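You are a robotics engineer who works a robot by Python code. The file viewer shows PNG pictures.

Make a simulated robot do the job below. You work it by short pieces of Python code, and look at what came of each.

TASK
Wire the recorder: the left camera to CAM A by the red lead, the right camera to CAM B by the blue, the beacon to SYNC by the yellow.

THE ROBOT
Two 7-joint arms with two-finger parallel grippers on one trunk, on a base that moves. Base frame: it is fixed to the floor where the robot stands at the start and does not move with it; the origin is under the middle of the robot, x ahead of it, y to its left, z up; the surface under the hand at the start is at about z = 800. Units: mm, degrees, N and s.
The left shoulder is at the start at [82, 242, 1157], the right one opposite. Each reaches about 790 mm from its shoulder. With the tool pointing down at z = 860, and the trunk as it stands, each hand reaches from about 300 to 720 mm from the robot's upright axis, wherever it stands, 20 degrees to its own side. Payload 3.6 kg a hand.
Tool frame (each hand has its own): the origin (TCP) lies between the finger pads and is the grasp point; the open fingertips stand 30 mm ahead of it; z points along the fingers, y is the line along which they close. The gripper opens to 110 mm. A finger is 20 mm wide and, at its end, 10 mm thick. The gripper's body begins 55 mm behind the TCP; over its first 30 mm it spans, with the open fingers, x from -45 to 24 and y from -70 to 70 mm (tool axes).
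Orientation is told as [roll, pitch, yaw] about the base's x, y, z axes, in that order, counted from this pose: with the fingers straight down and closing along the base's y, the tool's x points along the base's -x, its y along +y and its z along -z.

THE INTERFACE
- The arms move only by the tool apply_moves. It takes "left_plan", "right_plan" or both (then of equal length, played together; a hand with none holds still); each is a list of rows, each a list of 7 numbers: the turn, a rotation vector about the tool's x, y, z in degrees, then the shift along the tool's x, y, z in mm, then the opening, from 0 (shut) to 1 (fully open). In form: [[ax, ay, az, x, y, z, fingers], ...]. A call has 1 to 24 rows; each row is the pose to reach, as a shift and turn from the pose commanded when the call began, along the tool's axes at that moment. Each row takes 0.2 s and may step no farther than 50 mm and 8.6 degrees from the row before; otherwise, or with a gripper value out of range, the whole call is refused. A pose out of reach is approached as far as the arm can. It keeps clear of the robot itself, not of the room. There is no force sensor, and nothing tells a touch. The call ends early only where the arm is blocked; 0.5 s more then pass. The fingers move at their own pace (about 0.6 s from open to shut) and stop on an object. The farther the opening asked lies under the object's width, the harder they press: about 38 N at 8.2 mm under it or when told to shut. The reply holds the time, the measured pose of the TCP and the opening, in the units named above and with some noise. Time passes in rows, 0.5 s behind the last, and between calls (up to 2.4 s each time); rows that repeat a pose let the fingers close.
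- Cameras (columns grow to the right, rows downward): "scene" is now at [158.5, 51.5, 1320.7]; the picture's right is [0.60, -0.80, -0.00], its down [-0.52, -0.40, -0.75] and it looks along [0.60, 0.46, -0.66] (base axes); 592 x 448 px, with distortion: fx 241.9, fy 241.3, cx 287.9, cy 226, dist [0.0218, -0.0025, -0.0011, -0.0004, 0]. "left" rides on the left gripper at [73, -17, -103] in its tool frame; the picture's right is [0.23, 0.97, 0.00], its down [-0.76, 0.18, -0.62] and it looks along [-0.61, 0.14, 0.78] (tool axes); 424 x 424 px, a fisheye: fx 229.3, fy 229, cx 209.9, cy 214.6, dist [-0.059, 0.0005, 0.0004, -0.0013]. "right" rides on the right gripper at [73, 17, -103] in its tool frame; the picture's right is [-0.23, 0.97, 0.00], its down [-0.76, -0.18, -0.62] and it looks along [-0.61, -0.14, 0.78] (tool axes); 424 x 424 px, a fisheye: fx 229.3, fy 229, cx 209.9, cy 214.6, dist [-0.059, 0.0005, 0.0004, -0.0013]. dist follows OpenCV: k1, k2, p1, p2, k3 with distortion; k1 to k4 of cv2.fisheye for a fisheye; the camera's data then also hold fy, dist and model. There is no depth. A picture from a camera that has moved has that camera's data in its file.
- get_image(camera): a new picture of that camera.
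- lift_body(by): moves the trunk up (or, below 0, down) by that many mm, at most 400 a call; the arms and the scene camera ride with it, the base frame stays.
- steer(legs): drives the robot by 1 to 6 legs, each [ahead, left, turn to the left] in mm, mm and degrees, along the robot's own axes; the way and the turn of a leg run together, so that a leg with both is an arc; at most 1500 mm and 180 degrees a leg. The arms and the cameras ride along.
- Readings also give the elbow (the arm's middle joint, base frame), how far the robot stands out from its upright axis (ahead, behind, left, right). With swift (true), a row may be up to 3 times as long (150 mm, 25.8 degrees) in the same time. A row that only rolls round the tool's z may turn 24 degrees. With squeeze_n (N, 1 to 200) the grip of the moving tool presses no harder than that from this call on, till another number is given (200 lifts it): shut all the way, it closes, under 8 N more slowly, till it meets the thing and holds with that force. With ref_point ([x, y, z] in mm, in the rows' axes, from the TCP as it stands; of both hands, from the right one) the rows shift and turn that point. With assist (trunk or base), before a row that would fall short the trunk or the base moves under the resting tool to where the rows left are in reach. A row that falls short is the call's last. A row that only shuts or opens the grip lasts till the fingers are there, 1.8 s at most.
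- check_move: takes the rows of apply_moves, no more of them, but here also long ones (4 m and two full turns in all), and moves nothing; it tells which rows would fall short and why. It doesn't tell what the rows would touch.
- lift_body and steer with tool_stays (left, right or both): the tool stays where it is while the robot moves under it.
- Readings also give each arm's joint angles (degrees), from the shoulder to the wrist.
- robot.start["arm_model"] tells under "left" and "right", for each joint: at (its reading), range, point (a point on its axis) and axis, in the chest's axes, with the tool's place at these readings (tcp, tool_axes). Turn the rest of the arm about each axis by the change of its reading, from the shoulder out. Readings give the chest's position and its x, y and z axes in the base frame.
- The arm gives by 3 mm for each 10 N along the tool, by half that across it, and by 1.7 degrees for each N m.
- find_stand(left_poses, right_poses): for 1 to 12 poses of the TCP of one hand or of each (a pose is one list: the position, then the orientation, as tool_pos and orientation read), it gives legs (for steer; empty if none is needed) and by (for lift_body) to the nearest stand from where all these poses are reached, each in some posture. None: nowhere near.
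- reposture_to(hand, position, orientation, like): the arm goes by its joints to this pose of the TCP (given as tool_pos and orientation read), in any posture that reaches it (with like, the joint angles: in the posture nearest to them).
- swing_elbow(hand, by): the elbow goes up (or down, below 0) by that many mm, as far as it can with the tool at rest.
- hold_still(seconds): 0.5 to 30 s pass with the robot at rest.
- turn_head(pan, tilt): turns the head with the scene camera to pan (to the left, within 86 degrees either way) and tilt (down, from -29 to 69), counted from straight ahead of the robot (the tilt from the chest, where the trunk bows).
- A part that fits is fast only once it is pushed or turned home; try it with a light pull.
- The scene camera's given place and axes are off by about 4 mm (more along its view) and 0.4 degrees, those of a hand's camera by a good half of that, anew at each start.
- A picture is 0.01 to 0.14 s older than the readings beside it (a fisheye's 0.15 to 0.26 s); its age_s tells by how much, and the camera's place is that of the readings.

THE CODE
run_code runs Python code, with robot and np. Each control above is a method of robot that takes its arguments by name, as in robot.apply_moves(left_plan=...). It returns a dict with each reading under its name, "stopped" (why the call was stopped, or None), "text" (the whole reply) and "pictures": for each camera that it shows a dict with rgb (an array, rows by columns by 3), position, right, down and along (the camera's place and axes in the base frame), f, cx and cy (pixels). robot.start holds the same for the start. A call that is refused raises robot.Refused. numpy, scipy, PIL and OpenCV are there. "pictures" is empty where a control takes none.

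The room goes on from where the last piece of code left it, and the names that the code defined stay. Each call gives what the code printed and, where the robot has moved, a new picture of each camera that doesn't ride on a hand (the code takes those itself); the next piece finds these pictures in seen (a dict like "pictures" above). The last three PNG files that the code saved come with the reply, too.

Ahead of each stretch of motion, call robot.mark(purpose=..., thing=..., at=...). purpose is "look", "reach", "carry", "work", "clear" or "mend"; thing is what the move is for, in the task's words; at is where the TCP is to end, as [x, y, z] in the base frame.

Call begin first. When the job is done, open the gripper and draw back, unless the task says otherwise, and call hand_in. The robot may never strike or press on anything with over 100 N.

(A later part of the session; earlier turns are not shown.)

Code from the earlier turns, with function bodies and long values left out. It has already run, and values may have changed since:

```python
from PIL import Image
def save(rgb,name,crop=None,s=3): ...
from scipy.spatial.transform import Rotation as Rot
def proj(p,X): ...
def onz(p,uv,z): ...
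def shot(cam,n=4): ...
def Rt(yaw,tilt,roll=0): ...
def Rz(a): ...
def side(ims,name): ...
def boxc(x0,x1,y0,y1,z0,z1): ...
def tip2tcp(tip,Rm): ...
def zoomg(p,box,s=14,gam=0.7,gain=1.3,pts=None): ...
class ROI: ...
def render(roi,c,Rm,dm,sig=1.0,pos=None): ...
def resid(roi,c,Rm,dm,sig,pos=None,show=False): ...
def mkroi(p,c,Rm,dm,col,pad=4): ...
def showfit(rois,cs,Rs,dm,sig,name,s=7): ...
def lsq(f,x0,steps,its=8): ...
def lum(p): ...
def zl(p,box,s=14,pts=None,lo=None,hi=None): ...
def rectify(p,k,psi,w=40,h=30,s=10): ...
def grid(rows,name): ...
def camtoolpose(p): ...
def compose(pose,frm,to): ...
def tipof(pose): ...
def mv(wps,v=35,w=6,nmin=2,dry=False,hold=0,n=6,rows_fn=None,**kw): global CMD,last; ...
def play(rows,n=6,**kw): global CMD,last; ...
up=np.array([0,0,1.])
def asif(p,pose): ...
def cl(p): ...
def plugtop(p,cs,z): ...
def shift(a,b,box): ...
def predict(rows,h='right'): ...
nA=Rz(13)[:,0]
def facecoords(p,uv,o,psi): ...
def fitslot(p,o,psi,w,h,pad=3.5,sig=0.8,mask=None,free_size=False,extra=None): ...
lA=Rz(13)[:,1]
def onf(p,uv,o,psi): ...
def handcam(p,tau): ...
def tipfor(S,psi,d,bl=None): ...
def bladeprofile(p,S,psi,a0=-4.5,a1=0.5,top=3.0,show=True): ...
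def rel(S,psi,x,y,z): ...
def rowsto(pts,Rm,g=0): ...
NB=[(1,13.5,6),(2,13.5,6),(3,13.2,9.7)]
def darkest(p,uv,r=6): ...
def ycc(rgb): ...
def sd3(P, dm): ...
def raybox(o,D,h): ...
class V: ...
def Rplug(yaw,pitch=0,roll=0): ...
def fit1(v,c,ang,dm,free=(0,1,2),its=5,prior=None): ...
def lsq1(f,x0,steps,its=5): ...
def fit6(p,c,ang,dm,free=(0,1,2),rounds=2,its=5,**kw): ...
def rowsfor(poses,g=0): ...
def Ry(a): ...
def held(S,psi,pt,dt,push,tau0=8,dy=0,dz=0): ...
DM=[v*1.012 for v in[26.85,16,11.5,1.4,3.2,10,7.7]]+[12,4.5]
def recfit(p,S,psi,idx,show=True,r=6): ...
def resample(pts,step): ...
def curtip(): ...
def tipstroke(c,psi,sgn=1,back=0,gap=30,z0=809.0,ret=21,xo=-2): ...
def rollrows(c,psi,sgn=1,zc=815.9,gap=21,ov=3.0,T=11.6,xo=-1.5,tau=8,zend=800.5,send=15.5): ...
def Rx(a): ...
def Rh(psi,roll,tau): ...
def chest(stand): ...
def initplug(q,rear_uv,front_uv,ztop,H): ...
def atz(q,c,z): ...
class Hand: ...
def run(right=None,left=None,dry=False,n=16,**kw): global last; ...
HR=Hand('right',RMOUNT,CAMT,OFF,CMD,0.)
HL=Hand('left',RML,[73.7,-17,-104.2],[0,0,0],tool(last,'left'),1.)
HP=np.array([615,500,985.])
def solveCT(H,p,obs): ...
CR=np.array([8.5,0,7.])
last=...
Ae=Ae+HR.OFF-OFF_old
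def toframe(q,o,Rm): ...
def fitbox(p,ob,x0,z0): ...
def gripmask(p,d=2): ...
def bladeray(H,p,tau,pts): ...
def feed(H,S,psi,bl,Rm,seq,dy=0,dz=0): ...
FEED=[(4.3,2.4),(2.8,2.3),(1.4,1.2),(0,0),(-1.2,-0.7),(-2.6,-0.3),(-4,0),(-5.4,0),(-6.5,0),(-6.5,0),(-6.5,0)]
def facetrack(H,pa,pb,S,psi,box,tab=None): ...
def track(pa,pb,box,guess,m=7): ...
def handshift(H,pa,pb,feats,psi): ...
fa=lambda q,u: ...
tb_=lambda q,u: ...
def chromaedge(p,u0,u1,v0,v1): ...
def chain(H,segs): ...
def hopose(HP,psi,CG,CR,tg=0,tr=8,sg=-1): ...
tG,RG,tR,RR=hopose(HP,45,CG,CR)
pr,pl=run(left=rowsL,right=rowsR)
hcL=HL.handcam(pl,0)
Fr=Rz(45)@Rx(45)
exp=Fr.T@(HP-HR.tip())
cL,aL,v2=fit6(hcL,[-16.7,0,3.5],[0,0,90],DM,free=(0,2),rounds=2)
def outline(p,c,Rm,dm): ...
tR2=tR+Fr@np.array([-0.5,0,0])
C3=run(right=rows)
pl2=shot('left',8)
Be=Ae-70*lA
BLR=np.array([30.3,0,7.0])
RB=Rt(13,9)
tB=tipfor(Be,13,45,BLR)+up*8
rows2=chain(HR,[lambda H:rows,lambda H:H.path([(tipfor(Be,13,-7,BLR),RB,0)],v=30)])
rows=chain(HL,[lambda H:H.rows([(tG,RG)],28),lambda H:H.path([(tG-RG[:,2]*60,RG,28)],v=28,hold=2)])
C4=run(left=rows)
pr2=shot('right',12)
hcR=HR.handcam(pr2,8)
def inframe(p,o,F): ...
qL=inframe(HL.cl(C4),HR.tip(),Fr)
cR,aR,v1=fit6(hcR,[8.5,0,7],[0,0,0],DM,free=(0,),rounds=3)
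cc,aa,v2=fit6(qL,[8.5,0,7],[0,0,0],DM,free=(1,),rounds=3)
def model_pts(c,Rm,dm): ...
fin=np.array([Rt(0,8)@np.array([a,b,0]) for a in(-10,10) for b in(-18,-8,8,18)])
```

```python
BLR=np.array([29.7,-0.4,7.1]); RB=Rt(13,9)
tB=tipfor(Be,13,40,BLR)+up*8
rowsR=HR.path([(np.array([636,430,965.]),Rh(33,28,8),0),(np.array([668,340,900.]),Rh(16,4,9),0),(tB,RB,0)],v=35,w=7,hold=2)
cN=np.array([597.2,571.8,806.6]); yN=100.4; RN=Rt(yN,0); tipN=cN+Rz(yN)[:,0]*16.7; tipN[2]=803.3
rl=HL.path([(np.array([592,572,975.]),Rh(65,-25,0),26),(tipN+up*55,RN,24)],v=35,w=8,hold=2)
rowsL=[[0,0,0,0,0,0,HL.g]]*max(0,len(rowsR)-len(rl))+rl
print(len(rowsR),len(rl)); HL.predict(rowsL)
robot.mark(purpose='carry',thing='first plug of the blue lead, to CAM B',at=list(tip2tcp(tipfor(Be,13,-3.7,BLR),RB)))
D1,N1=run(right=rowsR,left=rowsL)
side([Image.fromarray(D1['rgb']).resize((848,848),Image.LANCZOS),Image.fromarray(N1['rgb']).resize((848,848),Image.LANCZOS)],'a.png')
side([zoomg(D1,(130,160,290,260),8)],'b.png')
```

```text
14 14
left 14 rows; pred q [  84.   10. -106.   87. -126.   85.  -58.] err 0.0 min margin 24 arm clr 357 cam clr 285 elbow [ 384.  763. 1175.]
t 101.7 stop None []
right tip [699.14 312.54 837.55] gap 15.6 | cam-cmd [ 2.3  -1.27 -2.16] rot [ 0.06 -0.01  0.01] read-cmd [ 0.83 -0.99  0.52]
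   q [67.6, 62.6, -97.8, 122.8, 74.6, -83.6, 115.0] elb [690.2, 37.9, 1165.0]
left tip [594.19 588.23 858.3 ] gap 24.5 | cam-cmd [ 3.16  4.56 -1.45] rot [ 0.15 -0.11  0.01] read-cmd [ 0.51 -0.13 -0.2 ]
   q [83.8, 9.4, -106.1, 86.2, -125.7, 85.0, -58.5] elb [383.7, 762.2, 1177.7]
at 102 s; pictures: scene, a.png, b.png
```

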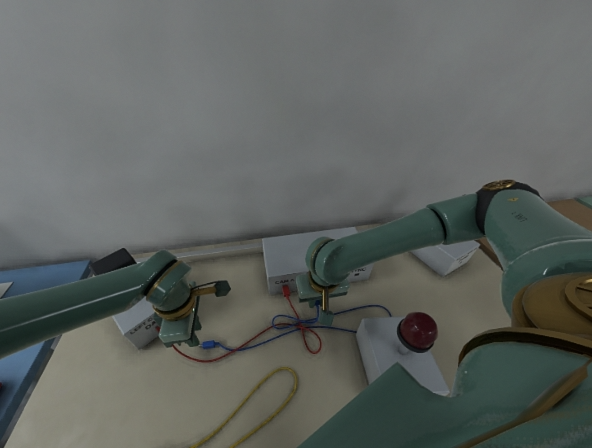

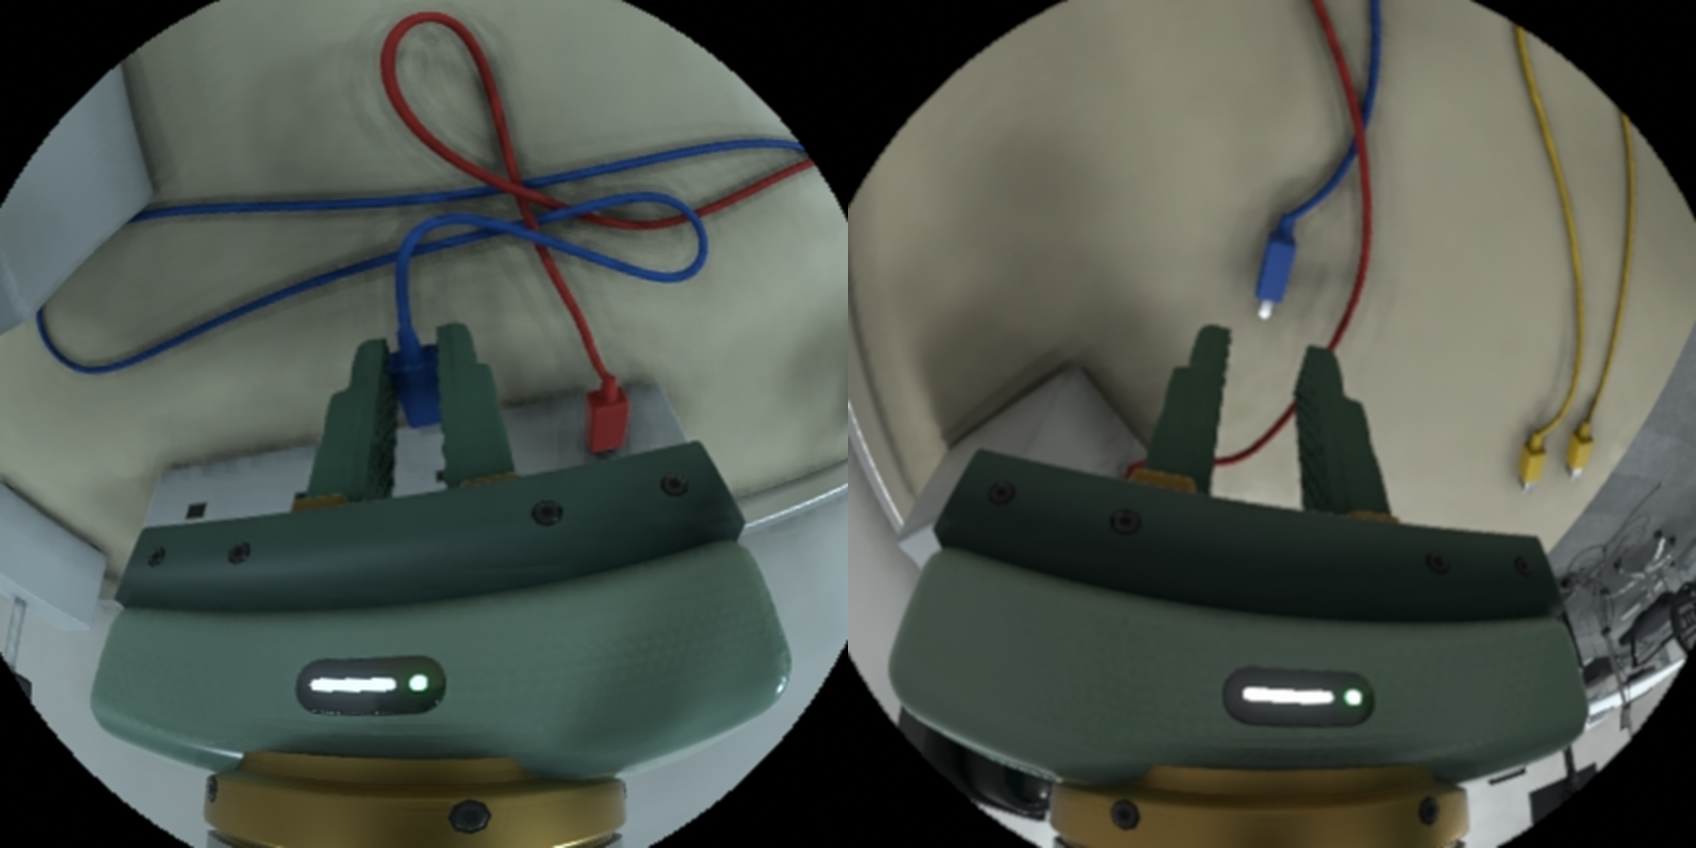

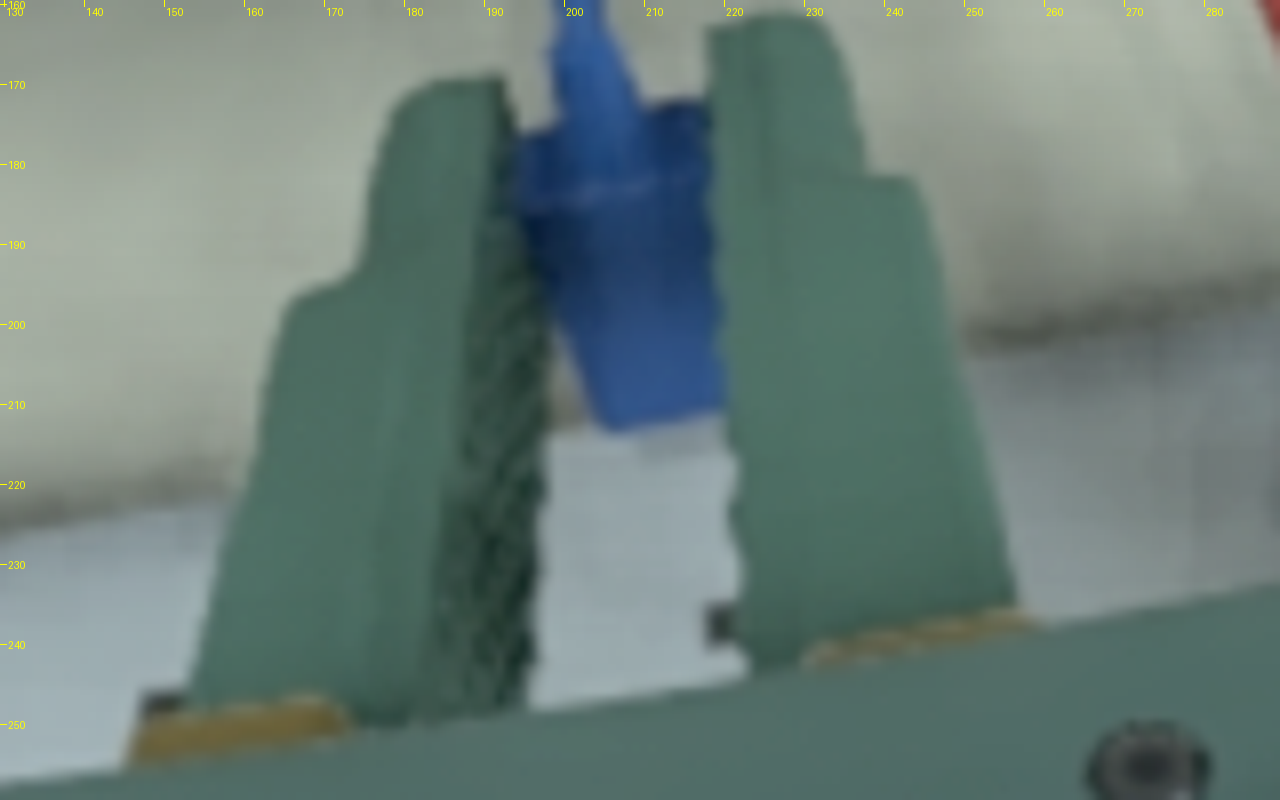

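```python
print(NB)
q=HR.cl(D1)
def slotpts(o,w,h,l=lA): return np.array([o+l*a+up*b for a in(-w/2,w/2) for b in(-h/2,h/2)])
pts=np.r_[slotpts(Ae,13.5,6),slotpts(Be,13.5,6),slotpts(Ae-140*lA,13.5,6),slotpts(Ae-210*lA,13.2,9.7),[Ae-up*33.7+lA*a for a in np.arange(-240,40,10)]]
side([zoomg(D1,(70,180,340,275),5,pts=proj(q,pts))],'b.png')
side([zoomg(D1,(200,205,240,250),16,pts=proj(q,pts)),zoomg(D1,(85,230,160,275),12,pts=proj(q,pts))],'a.png')
```

```text
[(1, 13.5, 6), (2, 13.5, 6), (3, 13.2, 9.7)]
at 102 s; pictures: b.png, a.png
```

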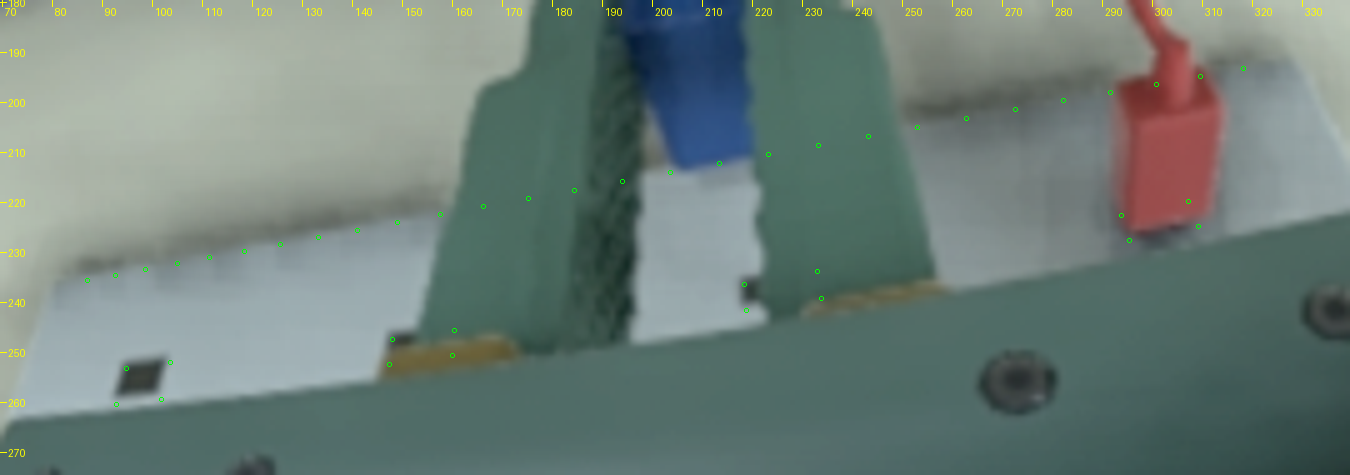

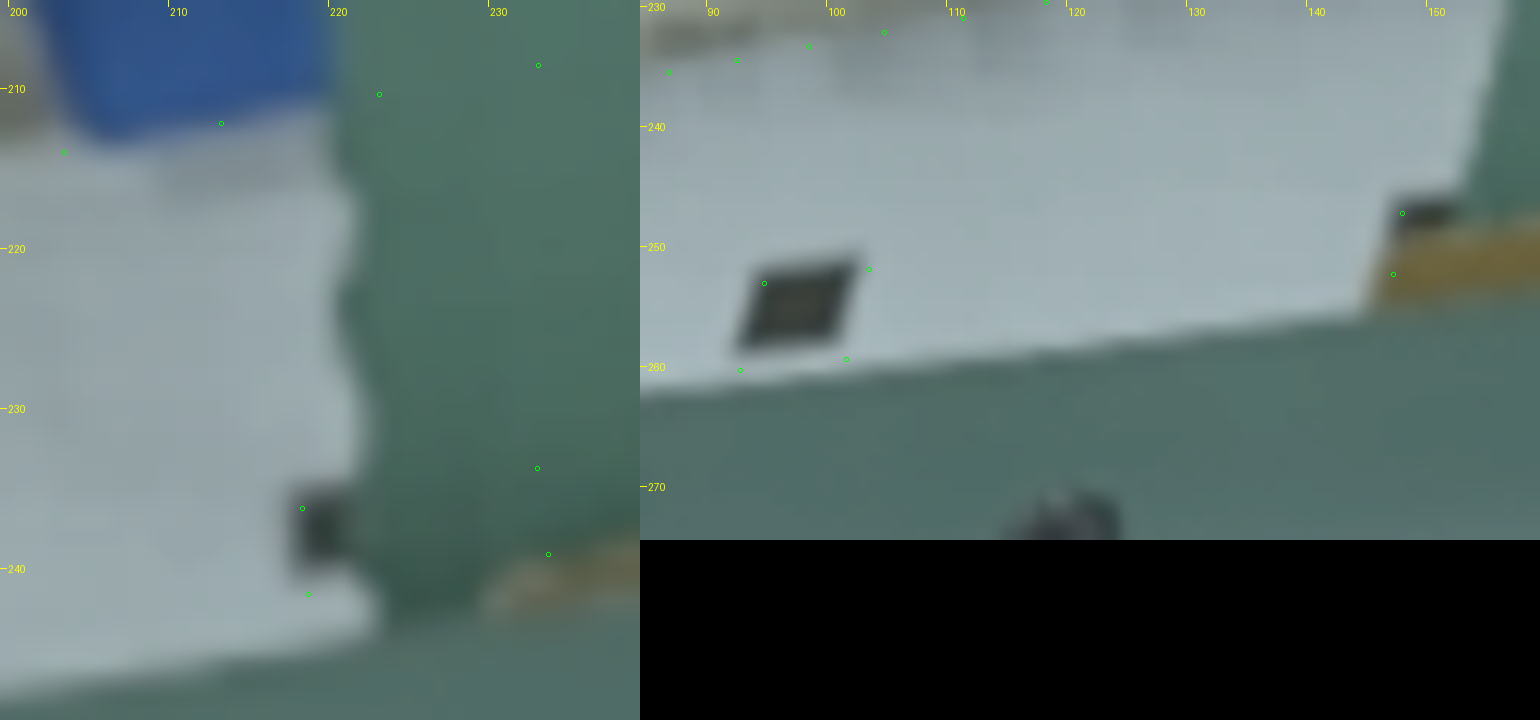

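```python
M=gripmask(D1,1)
def slotfit(q,S,psi,w,h,M,it=3,**kw):
    o=np.array(S,float)
    for _ in range(it): o,x,rms,k=fitslot(q,o,psi,w,h,mask=M,**kw)
    return o,x,rms
oB,x,rms=slotfit(q,Be-up*1.3-lA*0.6,13,13.5,6,M,extra=lambda U,V,a,b:U<=220); print('B',Rz(13).T@(oB-Be),x,rms)
oS,x,rms=slotfit(q,Be-140*lA-up*1.3,13,13.2,9.7,M); print('S',Rz(13).T@(oS-Be),x,rms)
oD,x,rms=slotfit(q,Be-70*lA-up*1.3-lA*0.6,13,13.5,6,M,extra=lambda U,V,a,b:(U<=151)&(V<=247)); print('D',Rz(13).T@(oD-Be),x,rms)
k=140/np.linalg.norm(oS-oB); X=q['position']+(oB-q['position'])*k; print(k,Rz(13).T@(X-Be))
# bottom edge of the face
for uv in [(100,232.0),(120,228.3),(150,222.8),(200,213.3),(255,203),(280,198.7),(322,191.5)]:
    print(uv,Rz(13).T@(onz(q,uv,Be[2]-33.7)-Be))
print(Rz(13).T@(q['position']-Be))
hcR=HR.handcam(D1,9); cR,aR,v1=fit6(hcR,[8,0,7],[0,0,0],DM,free=(0,),rounds=3); print(atz(hcR,cR,7.2))
side([zl(D1,(195,200,235,245),16,pts=proj(hcR,model_pts(np.array([8.0,-0.4,7.1]),np.eye(3),DM)))],'b.png')
```

```text
B [-0.   -0.79 -1.3 ] [0.85] 1.8386609025515177
S [  -0.   -141.45   -1.71] [0.77] 2.8188213876886796
D [ -0.   -71.3   -1.67] [0.78] 1.9064210483595878
0.9953459899249021 [-0.76 -0.7  -0.72]
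(100, 232.0) [  -1.93 -146.42  -33.7 ]
(120, 228.3) [  -1.8  -116.66  -33.7 ]
(150, 222.8) [ -1.61 -78.16 -33.7 ]
(200, 213.3) [ -1.94 -23.14 -33.7 ]
(255, 203) [ -2.26  32.18 -33.7 ]
(280, 198.7) [ -1.94  57.69 -33.7 ]
(322, 191.5) [ -1.46 104.27 -33.7 ]
[-163.52   18.29  121.91]
centre [ 8.17 -0.39  6.32] yaw,pitch(nose down),roll [0.7 0.  0. ] rms 1.37
[ 7.39 -0.25  7.2 ]
at 102 s; pictures: b.png
```

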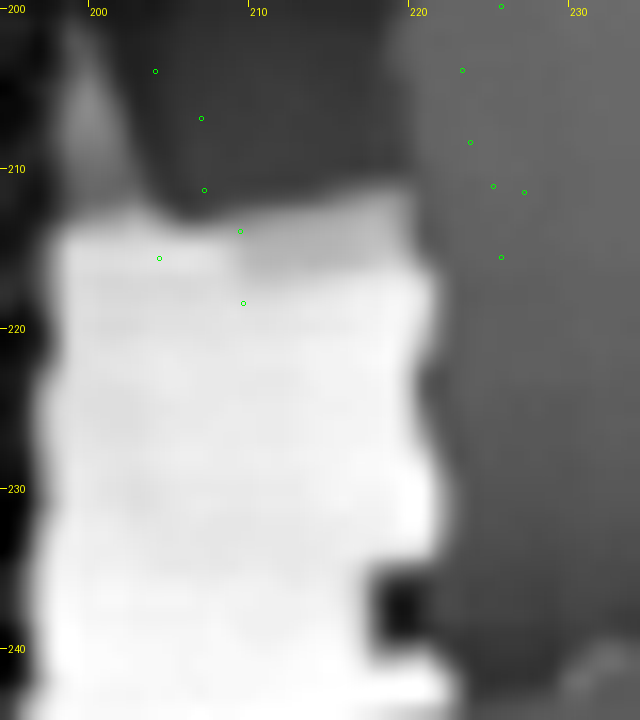

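```python
Be2=Be+Rz(13)@np.array([-1.0,-0.7,-0.5]); BLR=np.array([29.2,-0.35,6.9])
rows=HR.path([(tipfor(Be2,13,6,BLR)+up*1.8,RB,0)],v=14,hold=2)
D2=run(right=rows)
q=HR.cl(D2); hcR=HR.handcam(D2,9)
side([zl(D2,(195,200,235,245),16,pts=proj(q,slotpts(Be2,13.5,6))),zl(D2,(195,200,235,245),16,pts=proj(hcR,model_pts(BLR-[21.4,0,0],np.eye(3),DM)))],'b.png')
save(D2['rgb'],'a.png',s=2)
M=gripmask(D2,1)
oS,x,rms=slotfit(q,Be2-140*lA,13,13.2,9.7,M); print('S',Rz(13).T@(oS-Be2),x,rms)
oD,x,rms=slotfit(q,Be2-70*lA,13,13.5,6,M); print('D',Rz(13).T@(oD-Be2),x,rms)
```

```text
t 102.9 stop None []
right tip [731.95 319.35 831.05] gap 15.6 | cam-cmd [ 3.34 -0.3  -2.1 ] rot [ 0.13 -0.1  -0.02] read-cmd [ 2.12 -2.49 -0.68]
   q [68.0, 61.2, -96.4, 115.6, 76.7, -80.5, 108.1] elb [693.7, 46.5, 1163.0]
S [  -0.   -138.81    0.51] [0.79] 2.238302187303095
D [ -0.   -68.92   0.74] [0.85] 2.5742253512810795
at 103 s; pictures: scene, b.png, a.png
```

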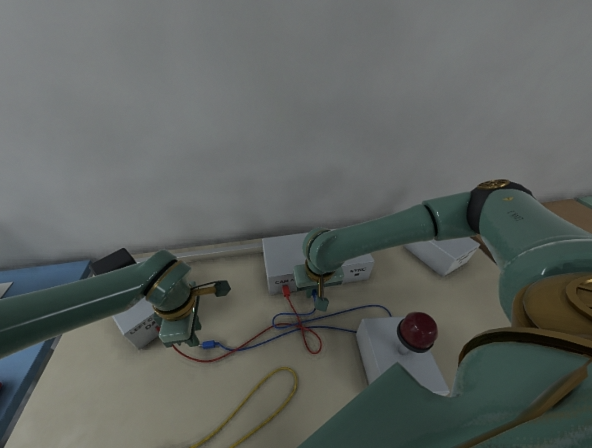

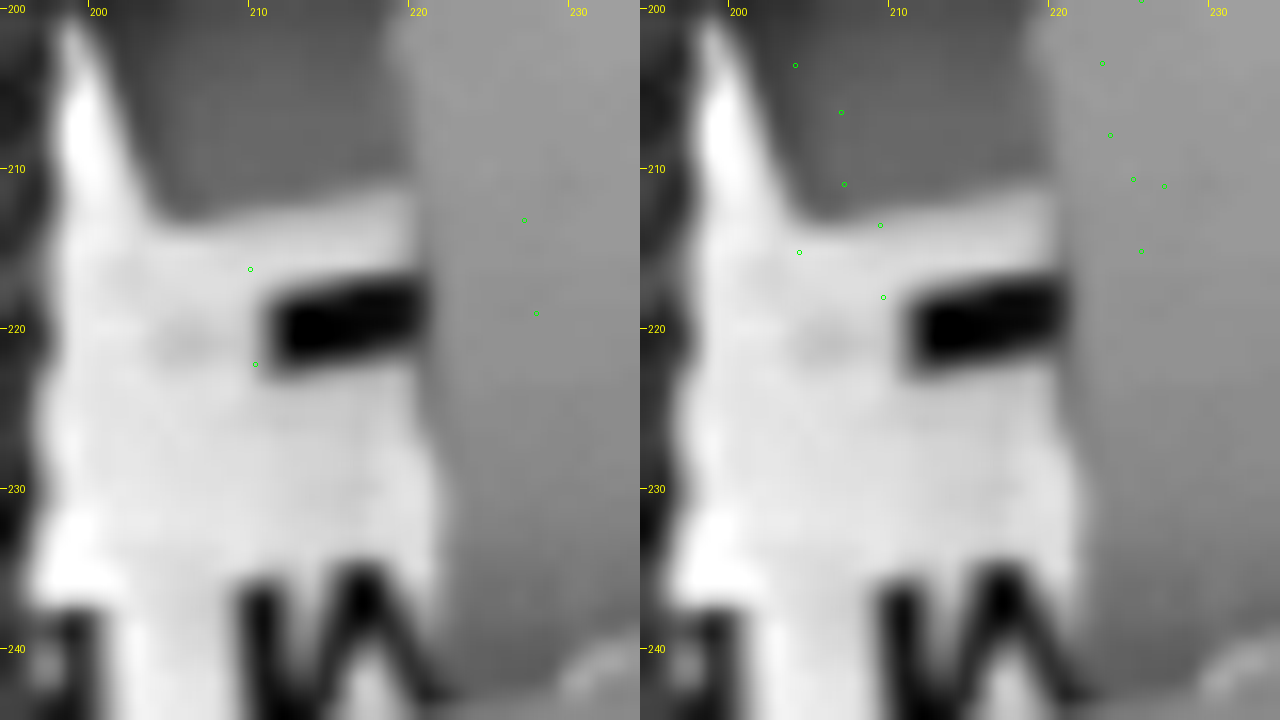

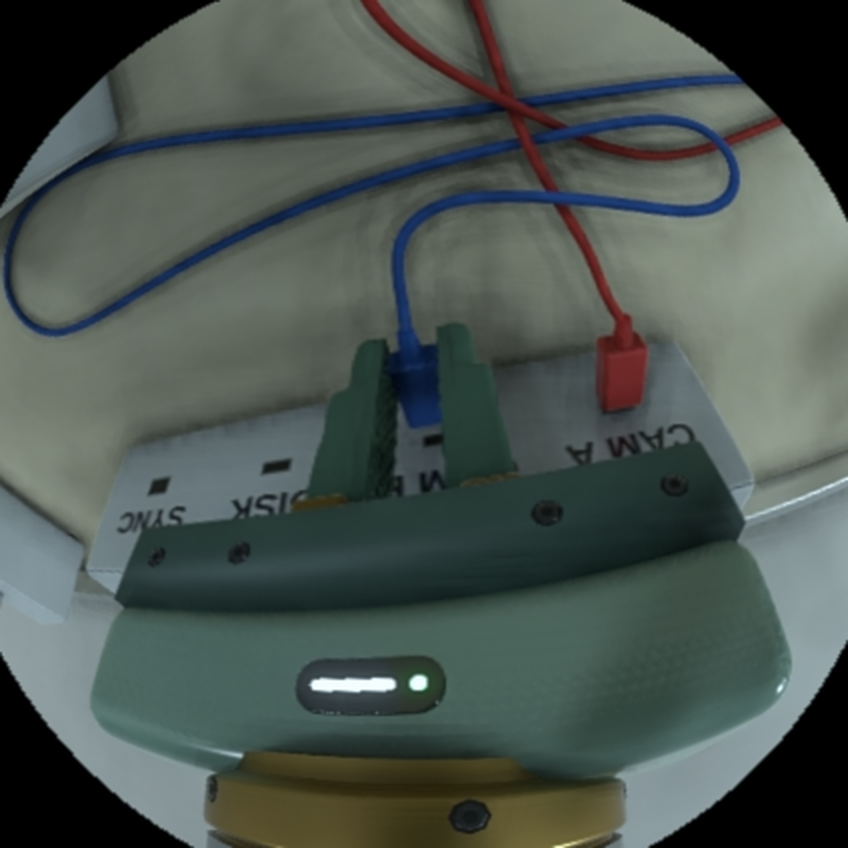

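```python
o0=BLR+[6,0,-1.8]
oD,x,rms=slotfit(hcR,o0+[0,-69,0.6],0,13.5,6,M); oS,x,rms=slotfit(hcR,o0+[0,-139,0.6],0,13.2,9.7,M)
oB,x,rms=slotfit(hcR,o0+[0,0.8,0.6],0,13.5,6,M,extra=lambda U,V,a,b:(U<=218)&(V>=218+(211-U)*0.15+1.5))
print('B',oB-o0,'D',oD-o0,'S',oS-o0)
# blade corner seen in D1 (same grip)
for uv in [(209.3,217.6),(209.1,213.2)]:
    print(uv,onf(hcR,uv,BLR,0),onz(hcR,uv,BLR[2]+2.25))
print('body front right top corner',onz(hcR,(204.7,214.0),BLR[2]+5.8))
print(track(D1,D2,(200,196,219,212),(0,0)))
```

```text
B [0.   0.67 0.91] D [  0.   -68.97   0.75] S [   0.   -138.87    0.66]
(209.3, 217.6) [29.2  -6.66  8.56] [28.56 -6.53  9.15]
(209.1, 213.2) [29.2  -6.67  4.13] [23.92 -5.61  9.15]
body front right top corner [20.18 -8.   12.7 ]
(array([0.06, 0.52]), 0.9738864976241481)
at 103 s; pictures: none, as the robot has not moved
```

```python
Be3=Be2+Rz(13)@np.array([0.7,0.8,0.5])
robot.mark(purpose='work',thing='blue plug into CAM B',at=list(tip2tcp(tipfor(Be3,13,-3.7,BLR),RB)))
FEED2=FEED[:-3]+[(-6.8,0),(-8,0),(-8,0),(-8,0)]
D3=run(right=feed(HR,Be3,13,BLR,RB,FEED2))
side([zl(D2,(190,195,235,245),14),zl(D3,(190,195,235,245),14)],'b.png')
fa=lambda S,psi:(lambda q,cu:onf(q,cu,S,psi))
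feats=[((125,224,152,242),fa(Be3,13)),((278,218,320,236),fa(Be3,13)),((68,234,92,252),fa(Be3,13))]
d=handshift(HR,D2,D3,feats,13)
save(D3['rgb'],'a.png',s=2)
```

```text
t 105.4 stop None []
right tip [746.1  323.44 829.75] gap 15.6 | cam-cmd [-1.88 -3.62 -1.58] rot [-0.15  0.45 -0.07] read-cmd [-3.83 -2.58  1.12]
   q [68.4, 60.4, -95.8, 113.0, 78.6, -80.1, 105.7] elb [696.7, 50.8, 1162.9]
  got [-6.22 -6.39] if free [-8.85 -9.35] 0.997
  got [-0.19 -7.95] if free [  1.21 -11.57] 0.71
  got [-6.28 -5.34] if free [-9.18 -7.69] 0.998
hand offset n,l,z [-4.85  0.35  1.03] res [-0.05 -0.06  0.02  0.1   0.04 -0.07]
at 105 s; pictures: scene, b.png, a.png
```

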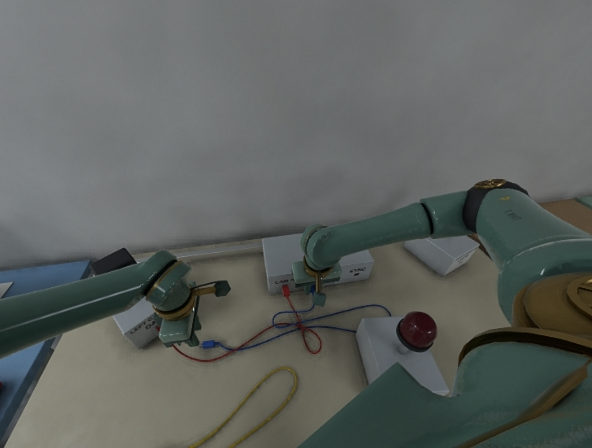

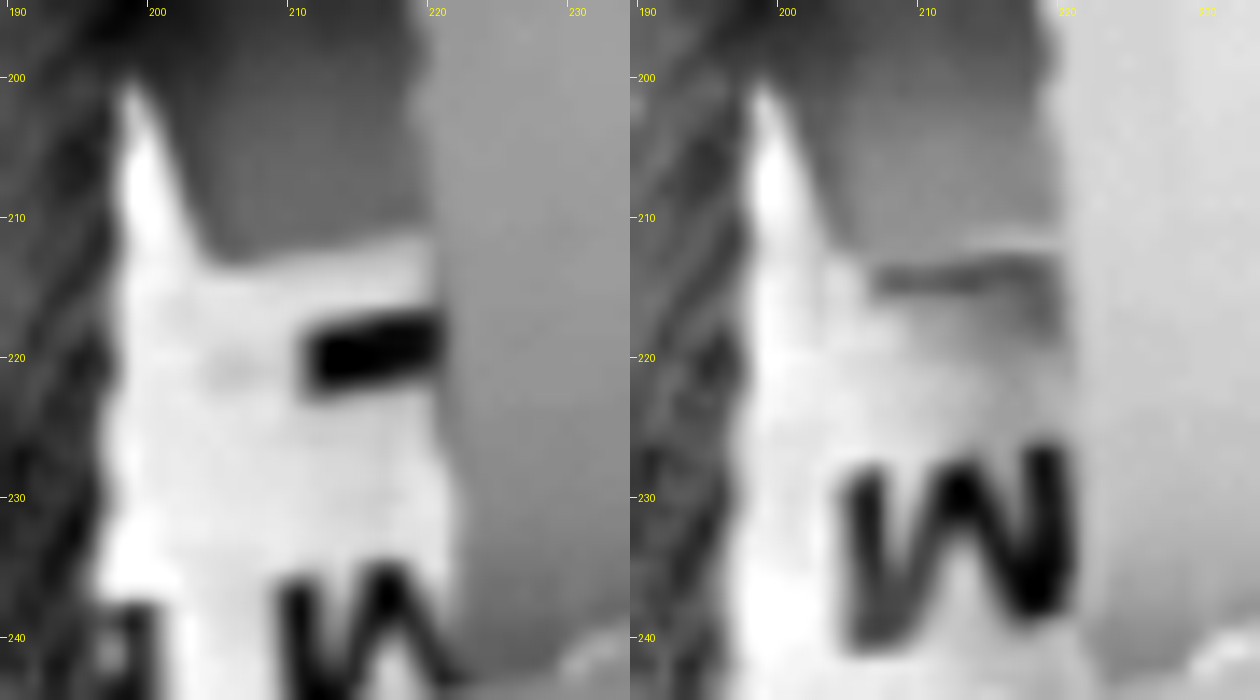

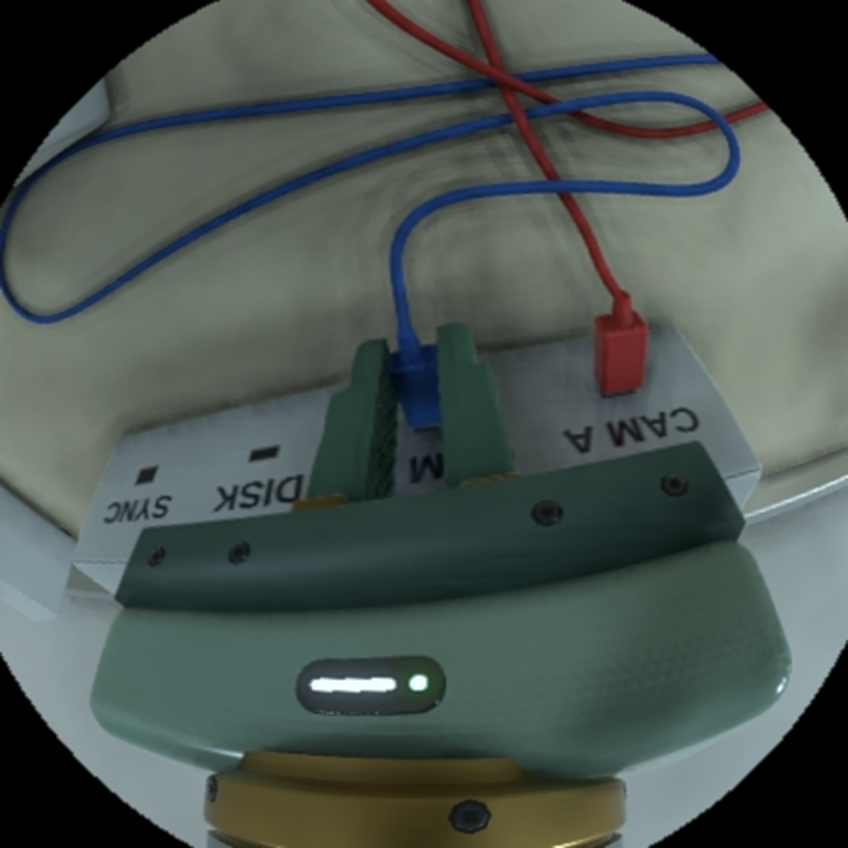

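```python
robot.mark(purpose='work',thing='blue plug in CAM B (light pull)',at=list(tip2tcp(tipfor(Be3,13,-1,BLR),RB)))
D4=run(right=feed(HR,Be3,13,BLR,RB,[(-5,0.4),(-2.5,0.6),(-0.9,0.6),(-0.9,0.6),(-0.9,0.6)]))
side([zl(D3,(190,195,235,245),14),zl(D4,(190,195,235,245),14)],'b.png')
print(track(D3,D4,(203,224,219,243),(0,0)))
d=handshift(HR,D2,D4,feats,13)
```

```text
t 106.5 stop None []
right tip [739.18 321.84 830.35] gap 15.6 | cam-cmd [ 4.37 -1.88 -2.74] rot [ 0.05 -0.14  0.14] read-cmd [ 2.89 -0.98  0.12]
   q [68.1, 60.6, -95.8, 113.8, 77.4, -80.2, 106.7] elb [695.7, 48.0, 1164.2]
(array([-0.02,  0.2 ]), 0.9910347198634436)
  got [-6.27 -6.4 ] if free [-5.14 -5.02] 0.997
  got [-0.24 -7.83] if free [-0.09 -5.58] 0.698
  got [-6.27 -5.28] if free [-5.31 -4.33] 0.997
hand offset n,l,z [1.75 0.16 0.26] res [ 0.07 -0.16  0.01  0.36 -0.09 -0.32]
at 107 s; pictures: scene, b.png
```

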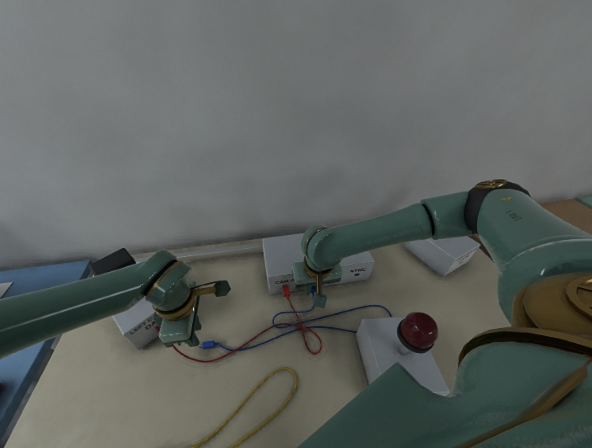

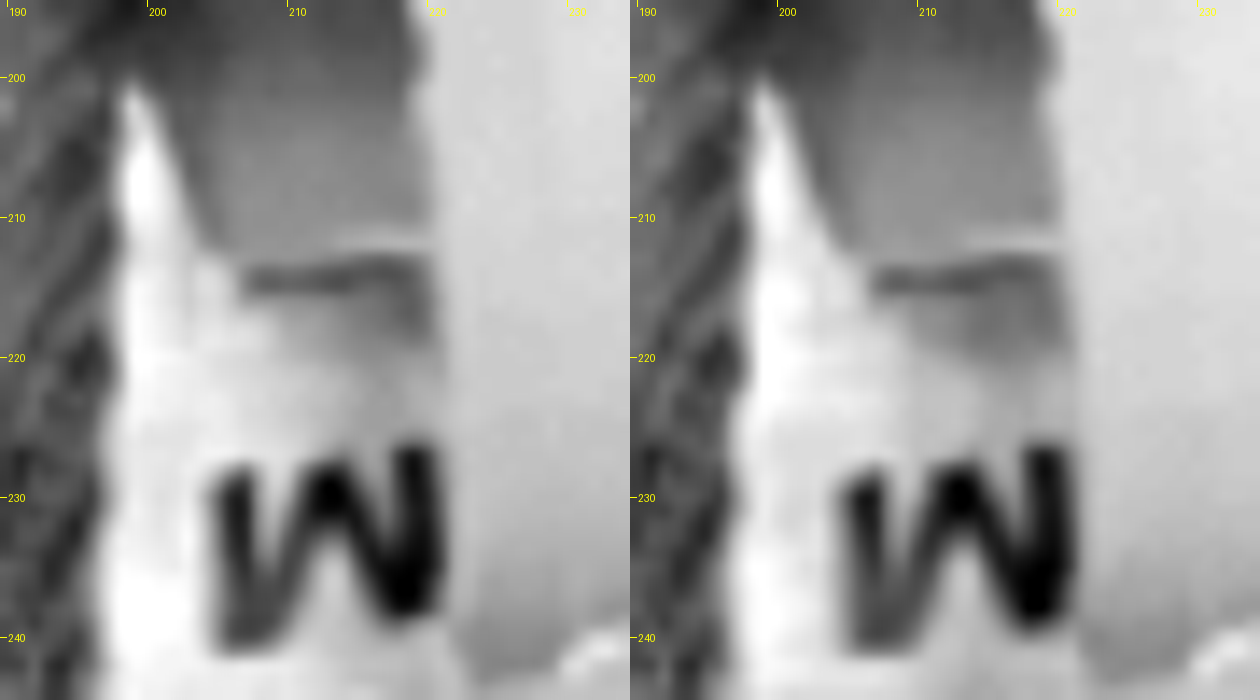

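```python
N2=HL.look(12)
q=HL.cl(N2); c,ang,v=fit6(q,cN,[100.4,0,90],DM,free=(0,2),rounds=3); cN2=atz(q,c,806.6); print(cN2,Rz(yN).T@(cN2-HL.tip()))
save(N2['rgb'],'a.png',s=2)
print([j['range'] for j in robot.start['arm_model']['right']['joints']] if 'joints' in robot.start['arm_model']['right'] else robot.start['arm_model']['right'])
```

```text
left tip [594.19 588.23 858.3 ] gap 24.5 | cam-cmd [ 3.59  4.86 -1.36] rot [ 0.15 -0.12  0.  ] read-cmd [ 0.91  0.37 -0.1 ]
   q [83.9, 9.4, -106.0, 86.2, -125.7, 85.0, -58.5] elb [383.7, 762.2, 1177.7]
centre [597.06 569.65 811.52] yaw,pitch(nose down),roll [100.6   0.   87.2] rms 1.79
[596.35 571.08 806.6 ] [-17.25   0.96 -51.7 ]
{'at': [116.54, 59.91, -89.46, 86.43, -131.65, 133.37, 158.38], 'range': [[-66.0, 170.0], [-23.0, 147.0], [-147.0, 147.0], [2.0, 144.0], [-164.0, 164.0], [-164.0, 164.0], [-172.0, 172.0]], 'point': [[19.4, -173.7, 0.2], [19.4, -241.7, 0.2], [61.3, -322.7, 21.2], [181.7, -497.1, 81.7], [266.7, -482.0, 125.2], [422.6, -394.6, 205.2], [432.1, -394.5, 151.0]], 'axis': [[0.0, -1.0, 0.0], [0.4473, 0.0, -0.8944], [0.4483, -0.8653, 0.2242], [-0.4546, -0.0047, 0.8907], [0.796, 0.4465, 0.4087], [0.4012, 0.805, -0.437], [0.1728, 0.0005, -0.985]], 'slides': [False, False, False, False, False, False, False], 'tcp': [455.4, -394.5, 18.1], 'tool_axes': [[-0.985, 0.0007, -0.1728], [0.0006, 1.0, 0.0006], [0.1728, 0.0005, -0.985]]}
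at 107 s; pictures: a.png
```

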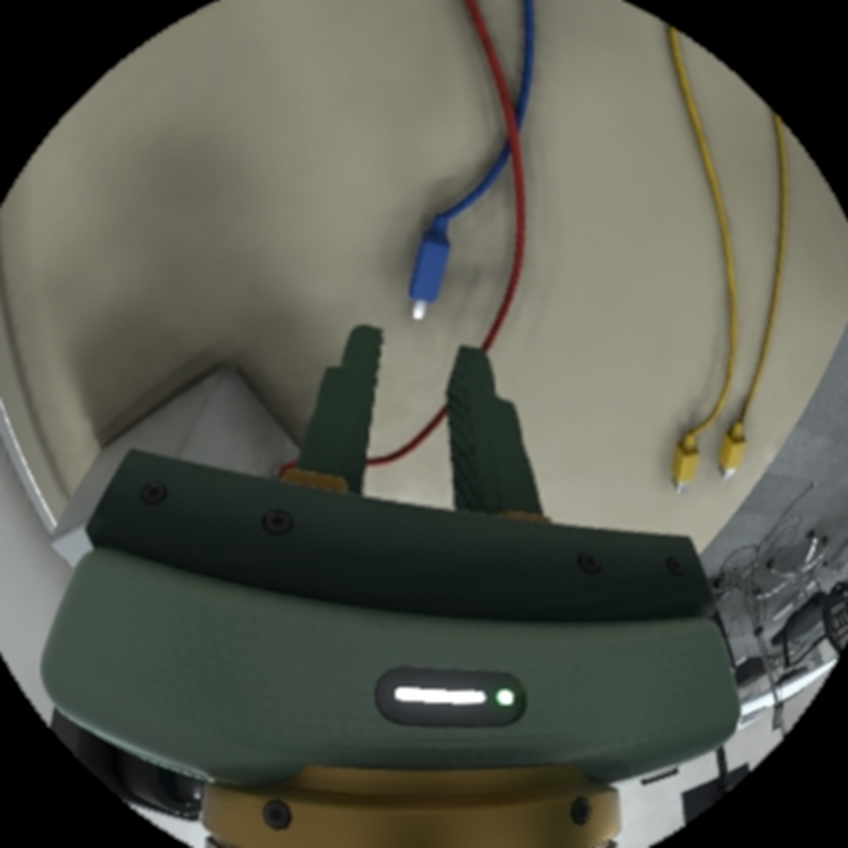

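```python
yN=100.5; RN=Rt(yN,0); tipN=cN2+Rz(yN)[:,0]*16.5; tipN[2]=803.3
cl_=[Rz(yN).T@(onz(q,uv,802)-tipN) for uv in [(259,130),(254,153),(244,173),(222,206)]]; print(np.round(cl_,1))
assert min(abs(a[1]) for a in cl_ if abs(a[0])<22)>27
t0=tipfor(Be3,13,-2.7,BLR)+up*0.8
rowsR=chain(HR,[lambda H:H.rows([(t0,RB)],0),lambda H:H.rows([(t0,RB)]*2,30),
      lambda H:H.path([(t0+up*22,RB,30),(t0+up*45-nA*10,RB,30)],v=22,hold=2)])
rowsL=chain(HL,[lambda H:H.path([(tipN,RN,24)],v=18,hold=1),lambda H:H.rows([(tipN,RN)]*3,0)])
print(len(rowsR),len(rowsL))
robot.mark(purpose='reach',thing='second plug of the blue lead (left hand), while the right hand lets go at CAM B',at=list(tip2tcp(tipN,RN)))
D5,N3=run(right=rowsR,left=rowsL)
side([zoomg(D5,(150,110,310,230),7),zoomg(N3,(160,110,260,230),7)],'b.png')
```

```text
[[-27.9  37.8  -1.3]
 [ -5.3  40.2  -1.3]
 [ 17.   37.4  -1.3]
 [ 59.2  26.9  -1.3]]
8 8
t 108.2 stop None []
right tip [731.19 319.99 875.55] gap 29.9 | cam-cmd [ 3.23 -1.22 -2.67] rot [ 0.13 -0.12  0.  ] read-cmd [ 1.18 -0.94  0.12]
   q [72.6, 63.8, -94.3, 121.0, 83.8, -87.1, 110.3] elb [695.9, 35.5, 1179.0]
left tip [593.35 587.3  803.3 ] gap 10.9 | cam-cmd [ 2.64  4.38 -1.45] rot [ 0.2  -0.01  0.05] read-cmd [ 0.45  0.5  -0.7 ]
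   q [77.7, 7.2, -108.2, 79.3, -127.6, 79.7, -58.8] elb [381.4, 745.4, 1140.6]
at 108 s; pictures: scene, b.png
```

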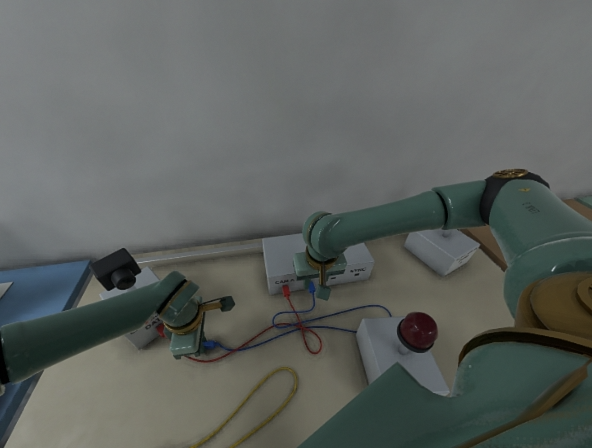

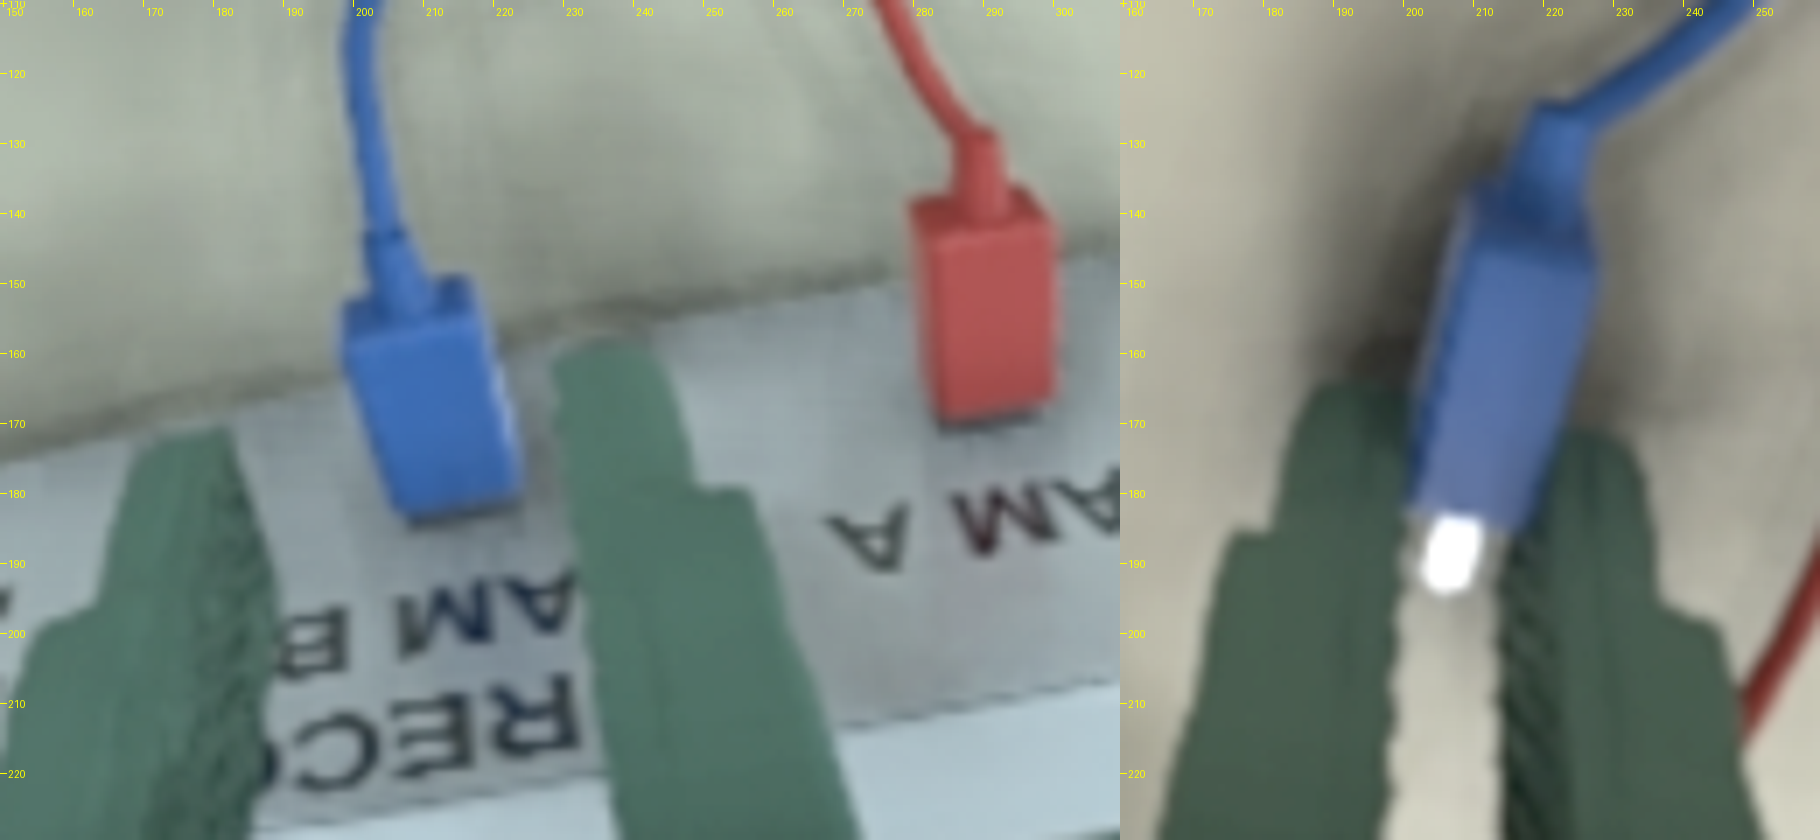

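```python
CG=np.array([-16.7,0,3.5]); tG,RG,tR,RR=hopose(HP,45,CG,CR); pre=tR-RR[:,2]*42
rowsL=HL.path([(tipN+up*35,RN,0),(np.array([606,555,905.]),Rh(78,-20,0),0),(np.array([618,523,962.]),Rh(52,-41,0),0),(tG,RG,0)],v=33,w=7,hold=2)
rr=HR.path([(np.array([705,340,945.]),Rh(19,9,9),30),(np.array([660,415,1018.]),Rh(37,35,8),30),(pre,RR,30)],v=32,w=6,hold=2)
n=max(len(rr),len(rowsL)); print(len(rr),len(rowsL))
rowsR=[[0,0,0,0,0,0,HR.g]]*(n-len(rr))+rr
HR.predict(rowsR); HL.predict(rowsL)
robot.mark(purpose='carry',thing='second plug of the blue lead, to the right hand',at=list(tip2tcp(tG,RG)))
pr,pl=run(left=rowsL,right=rowsR)
side([Image.fromarray(pr['rgb']).resize((848,848),Image.LANCZOS),Image.fromarray(pl['rgb']).resize((848,848),Image.LANCZOS)],'a.png')
hcL=HL.handcam(pl,0); hcR=HR.handcam(pr,8)
exp=Fr.T@(HP-HR.tip()); print('expected in right frame',exp)
cL,aL,v2=fit6(hcL,[-16.7,0,3.5],[0,0,90],DM,free=(0,2),rounds=2); print(atz(hcL,cL,3.5))
cR,aR,v1=fit6(hcR,exp,[0,0,0],DM,free=(0,),rounds=3)
print('on the expected height',atz(hcR,cR,exp[2]))
side([zoomg(pr,(180,120,250,200),10,pts=outline(hcR,exp,Rplug(0,0,0),DM)),zoomg(pl,(180,120,250,200),10,pts=outline(hcL,np.array([-16.7,0,3.5]),Rplug(0,0,90),DM))],'b.png')
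```

```text
15 17
right 17 rows; pred q [ 73.  60. -80. 121. 118. -58.  58.] err 0.0 min margin 12 arm clr 108 cam clr 102 elbow [ 704.   55. 1182.]
left 17 rows; pred q [  88.   26. -102.  110. -121.   39.  -88.] err 0.0 min margin 22 arm clr 347 cam clr 262 elbow [ 323.  823. 1204.]
Traceback (most recent call last):
  File "code109", line 8, in <module>
    pr,pl=run(left=rowsL,right=rowsR)
          ~~~^^^^^^^^^^^^^^^^^^^^^^^^
  File "code70", line 36, in run
    last=robot.apply_moves(**pl,**kw); out=[]
Refused: row 6 steps farther than a row can; nothing moved
at 108 s; pictures: scene
```

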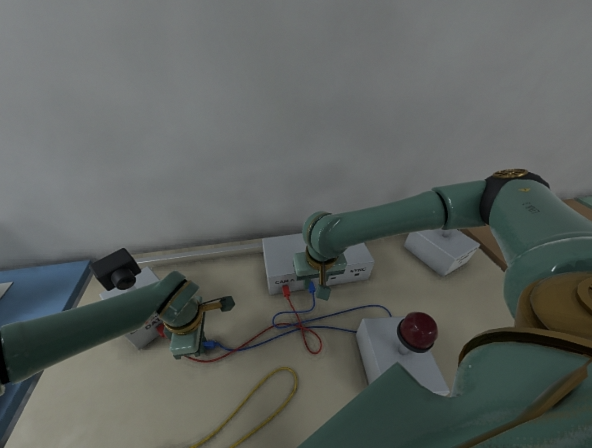

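```python
def steps(rows):
    a=np.array([[0]*7]+rows,float); R_=Rot.from_rotvec(a[:,:3],degrees=True)
    return np.linalg.norm(np.diff(a[:,3:6],axis=0),axis=1).max(), np.degrees((R_[:-1].inv()*R_[1:]).magnitude()).max()
def spath(H,wps,v=35,w=7,hold=2):
    while True:
        rows=H.path(wps,v=v,w=w,hold=hold); s=steps(rows)
        if s[0]<48 and s[1]<8.3: return rows
        if s[0]>=48: v*=0.96
        if s[1]>=8.3: w*=0.96
print(steps(rowsL),steps(rowsR))
rowsL=spath(HL,[(tipN+up*35,RN,0),(np.array([606,555,905.]),Rh(78,-20,0),0),(np.array([618,523,962.]),Rh(52,-41,0),0),(tG,RG,0)],v=33,w=7,hold=2)
rr=spath(HR,[(np.array([705,340,945.]),Rh(19,9,9),30),(np.array([660,415,1018.]),Rh(37,35,8),30),(pre,RR,30)],v=32,w=6,hold=2)
n=max(len(rr),len(rowsL)); print(len(rr),len(rowsL))
rowsR=[[0,0,0,0,0,0,HR.g]]*(n-len(rr))+rr
robot.mark(purpose='carry',thing='second plug of the blue lead, to the right hand',at=list(tip2tcp(tG,RG)))
pr,pl=run(left=rowsL,right=rowsR)
side([Image.fromarray(pr['rgb']).resize((848,848),Image.LANCZOS),Image.fromarray(pl['rgb']).resize((848,848),Image.LANCZOS)],'a.png')
hcL=HL.handcam(pl,0); hcR=HR.handcam(pr,8)
exp=Fr.T@(HP-HR.tip()); print('expected in right frame',exp)
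cL,aL,v2=fit6(hcL,[-16.7,0,3.5],[0,0,90],DM,free=(0,2),rounds=2); print(atz(hcL,cL,3.5))
cR,aR,v1=fit6(hcR,exp,[0,0,0],DM,free=(0,),rounds=3)
print('on the expected height',atz(hcR,cR,exp[2]))
side([zoomg(pr,(180,120,250,200),10,pts=outline(hcR,exp,Rplug(0,0,0),DM)),zoomg(pl,(180,120,250,200),10,pts=outline(hcL,np.array([-16.7,0,3.5]),Rplug(0,0,90),DM))],'b.png')
```

```text
(np.float64(19.84539372757558), np.float64(8.671335818094128)) (np.float64(29.060597665528867), np.float64(5.9493767752066455))
15 18
t 112.0 stop None []
right tip [ 622.15  472.56 1009.46] gap 29.9 | cam-cmd [ 2.15  0.09 -2.74] rot [-0.32  0.19 -0.09] read-cmd [ 0.05 -0.65 -1.47]
   q [73.5, 60.6, -80.5, 121.1, 118.8, -57.4, 57.2] elb [700.0, 57.0, 1183.6]
left tip [628.56 510.06 982.53] gap 10.9 | cam-cmd [3.79 1.19 0.32] rot [-0.04  0.01  0.17] read-cmd [ 1.44 -0.66 -0.84]
   q [88.3, 25.2, -102.0, 110.2, -120.9, 39.4, -87.3] elb [325.6, 825.7, 1204.2]
expected in right frame [ 14.35   0.   -34.59]
centre [-16.32   0.14   1.54] yaw,pitch(nose down),roll [-0.9  0.  89.2] rms 1.56
[-17.19  -0.09   3.5 ]
centre [ 13.52   1.79 -32.34] yaw,pitch(nose down),roll [-0.1  0.   0. ] rms 1.73
on the expected height [ 15.04   1.55 -34.59]
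at 112 s; pictures: scene, a.png, b.png
```

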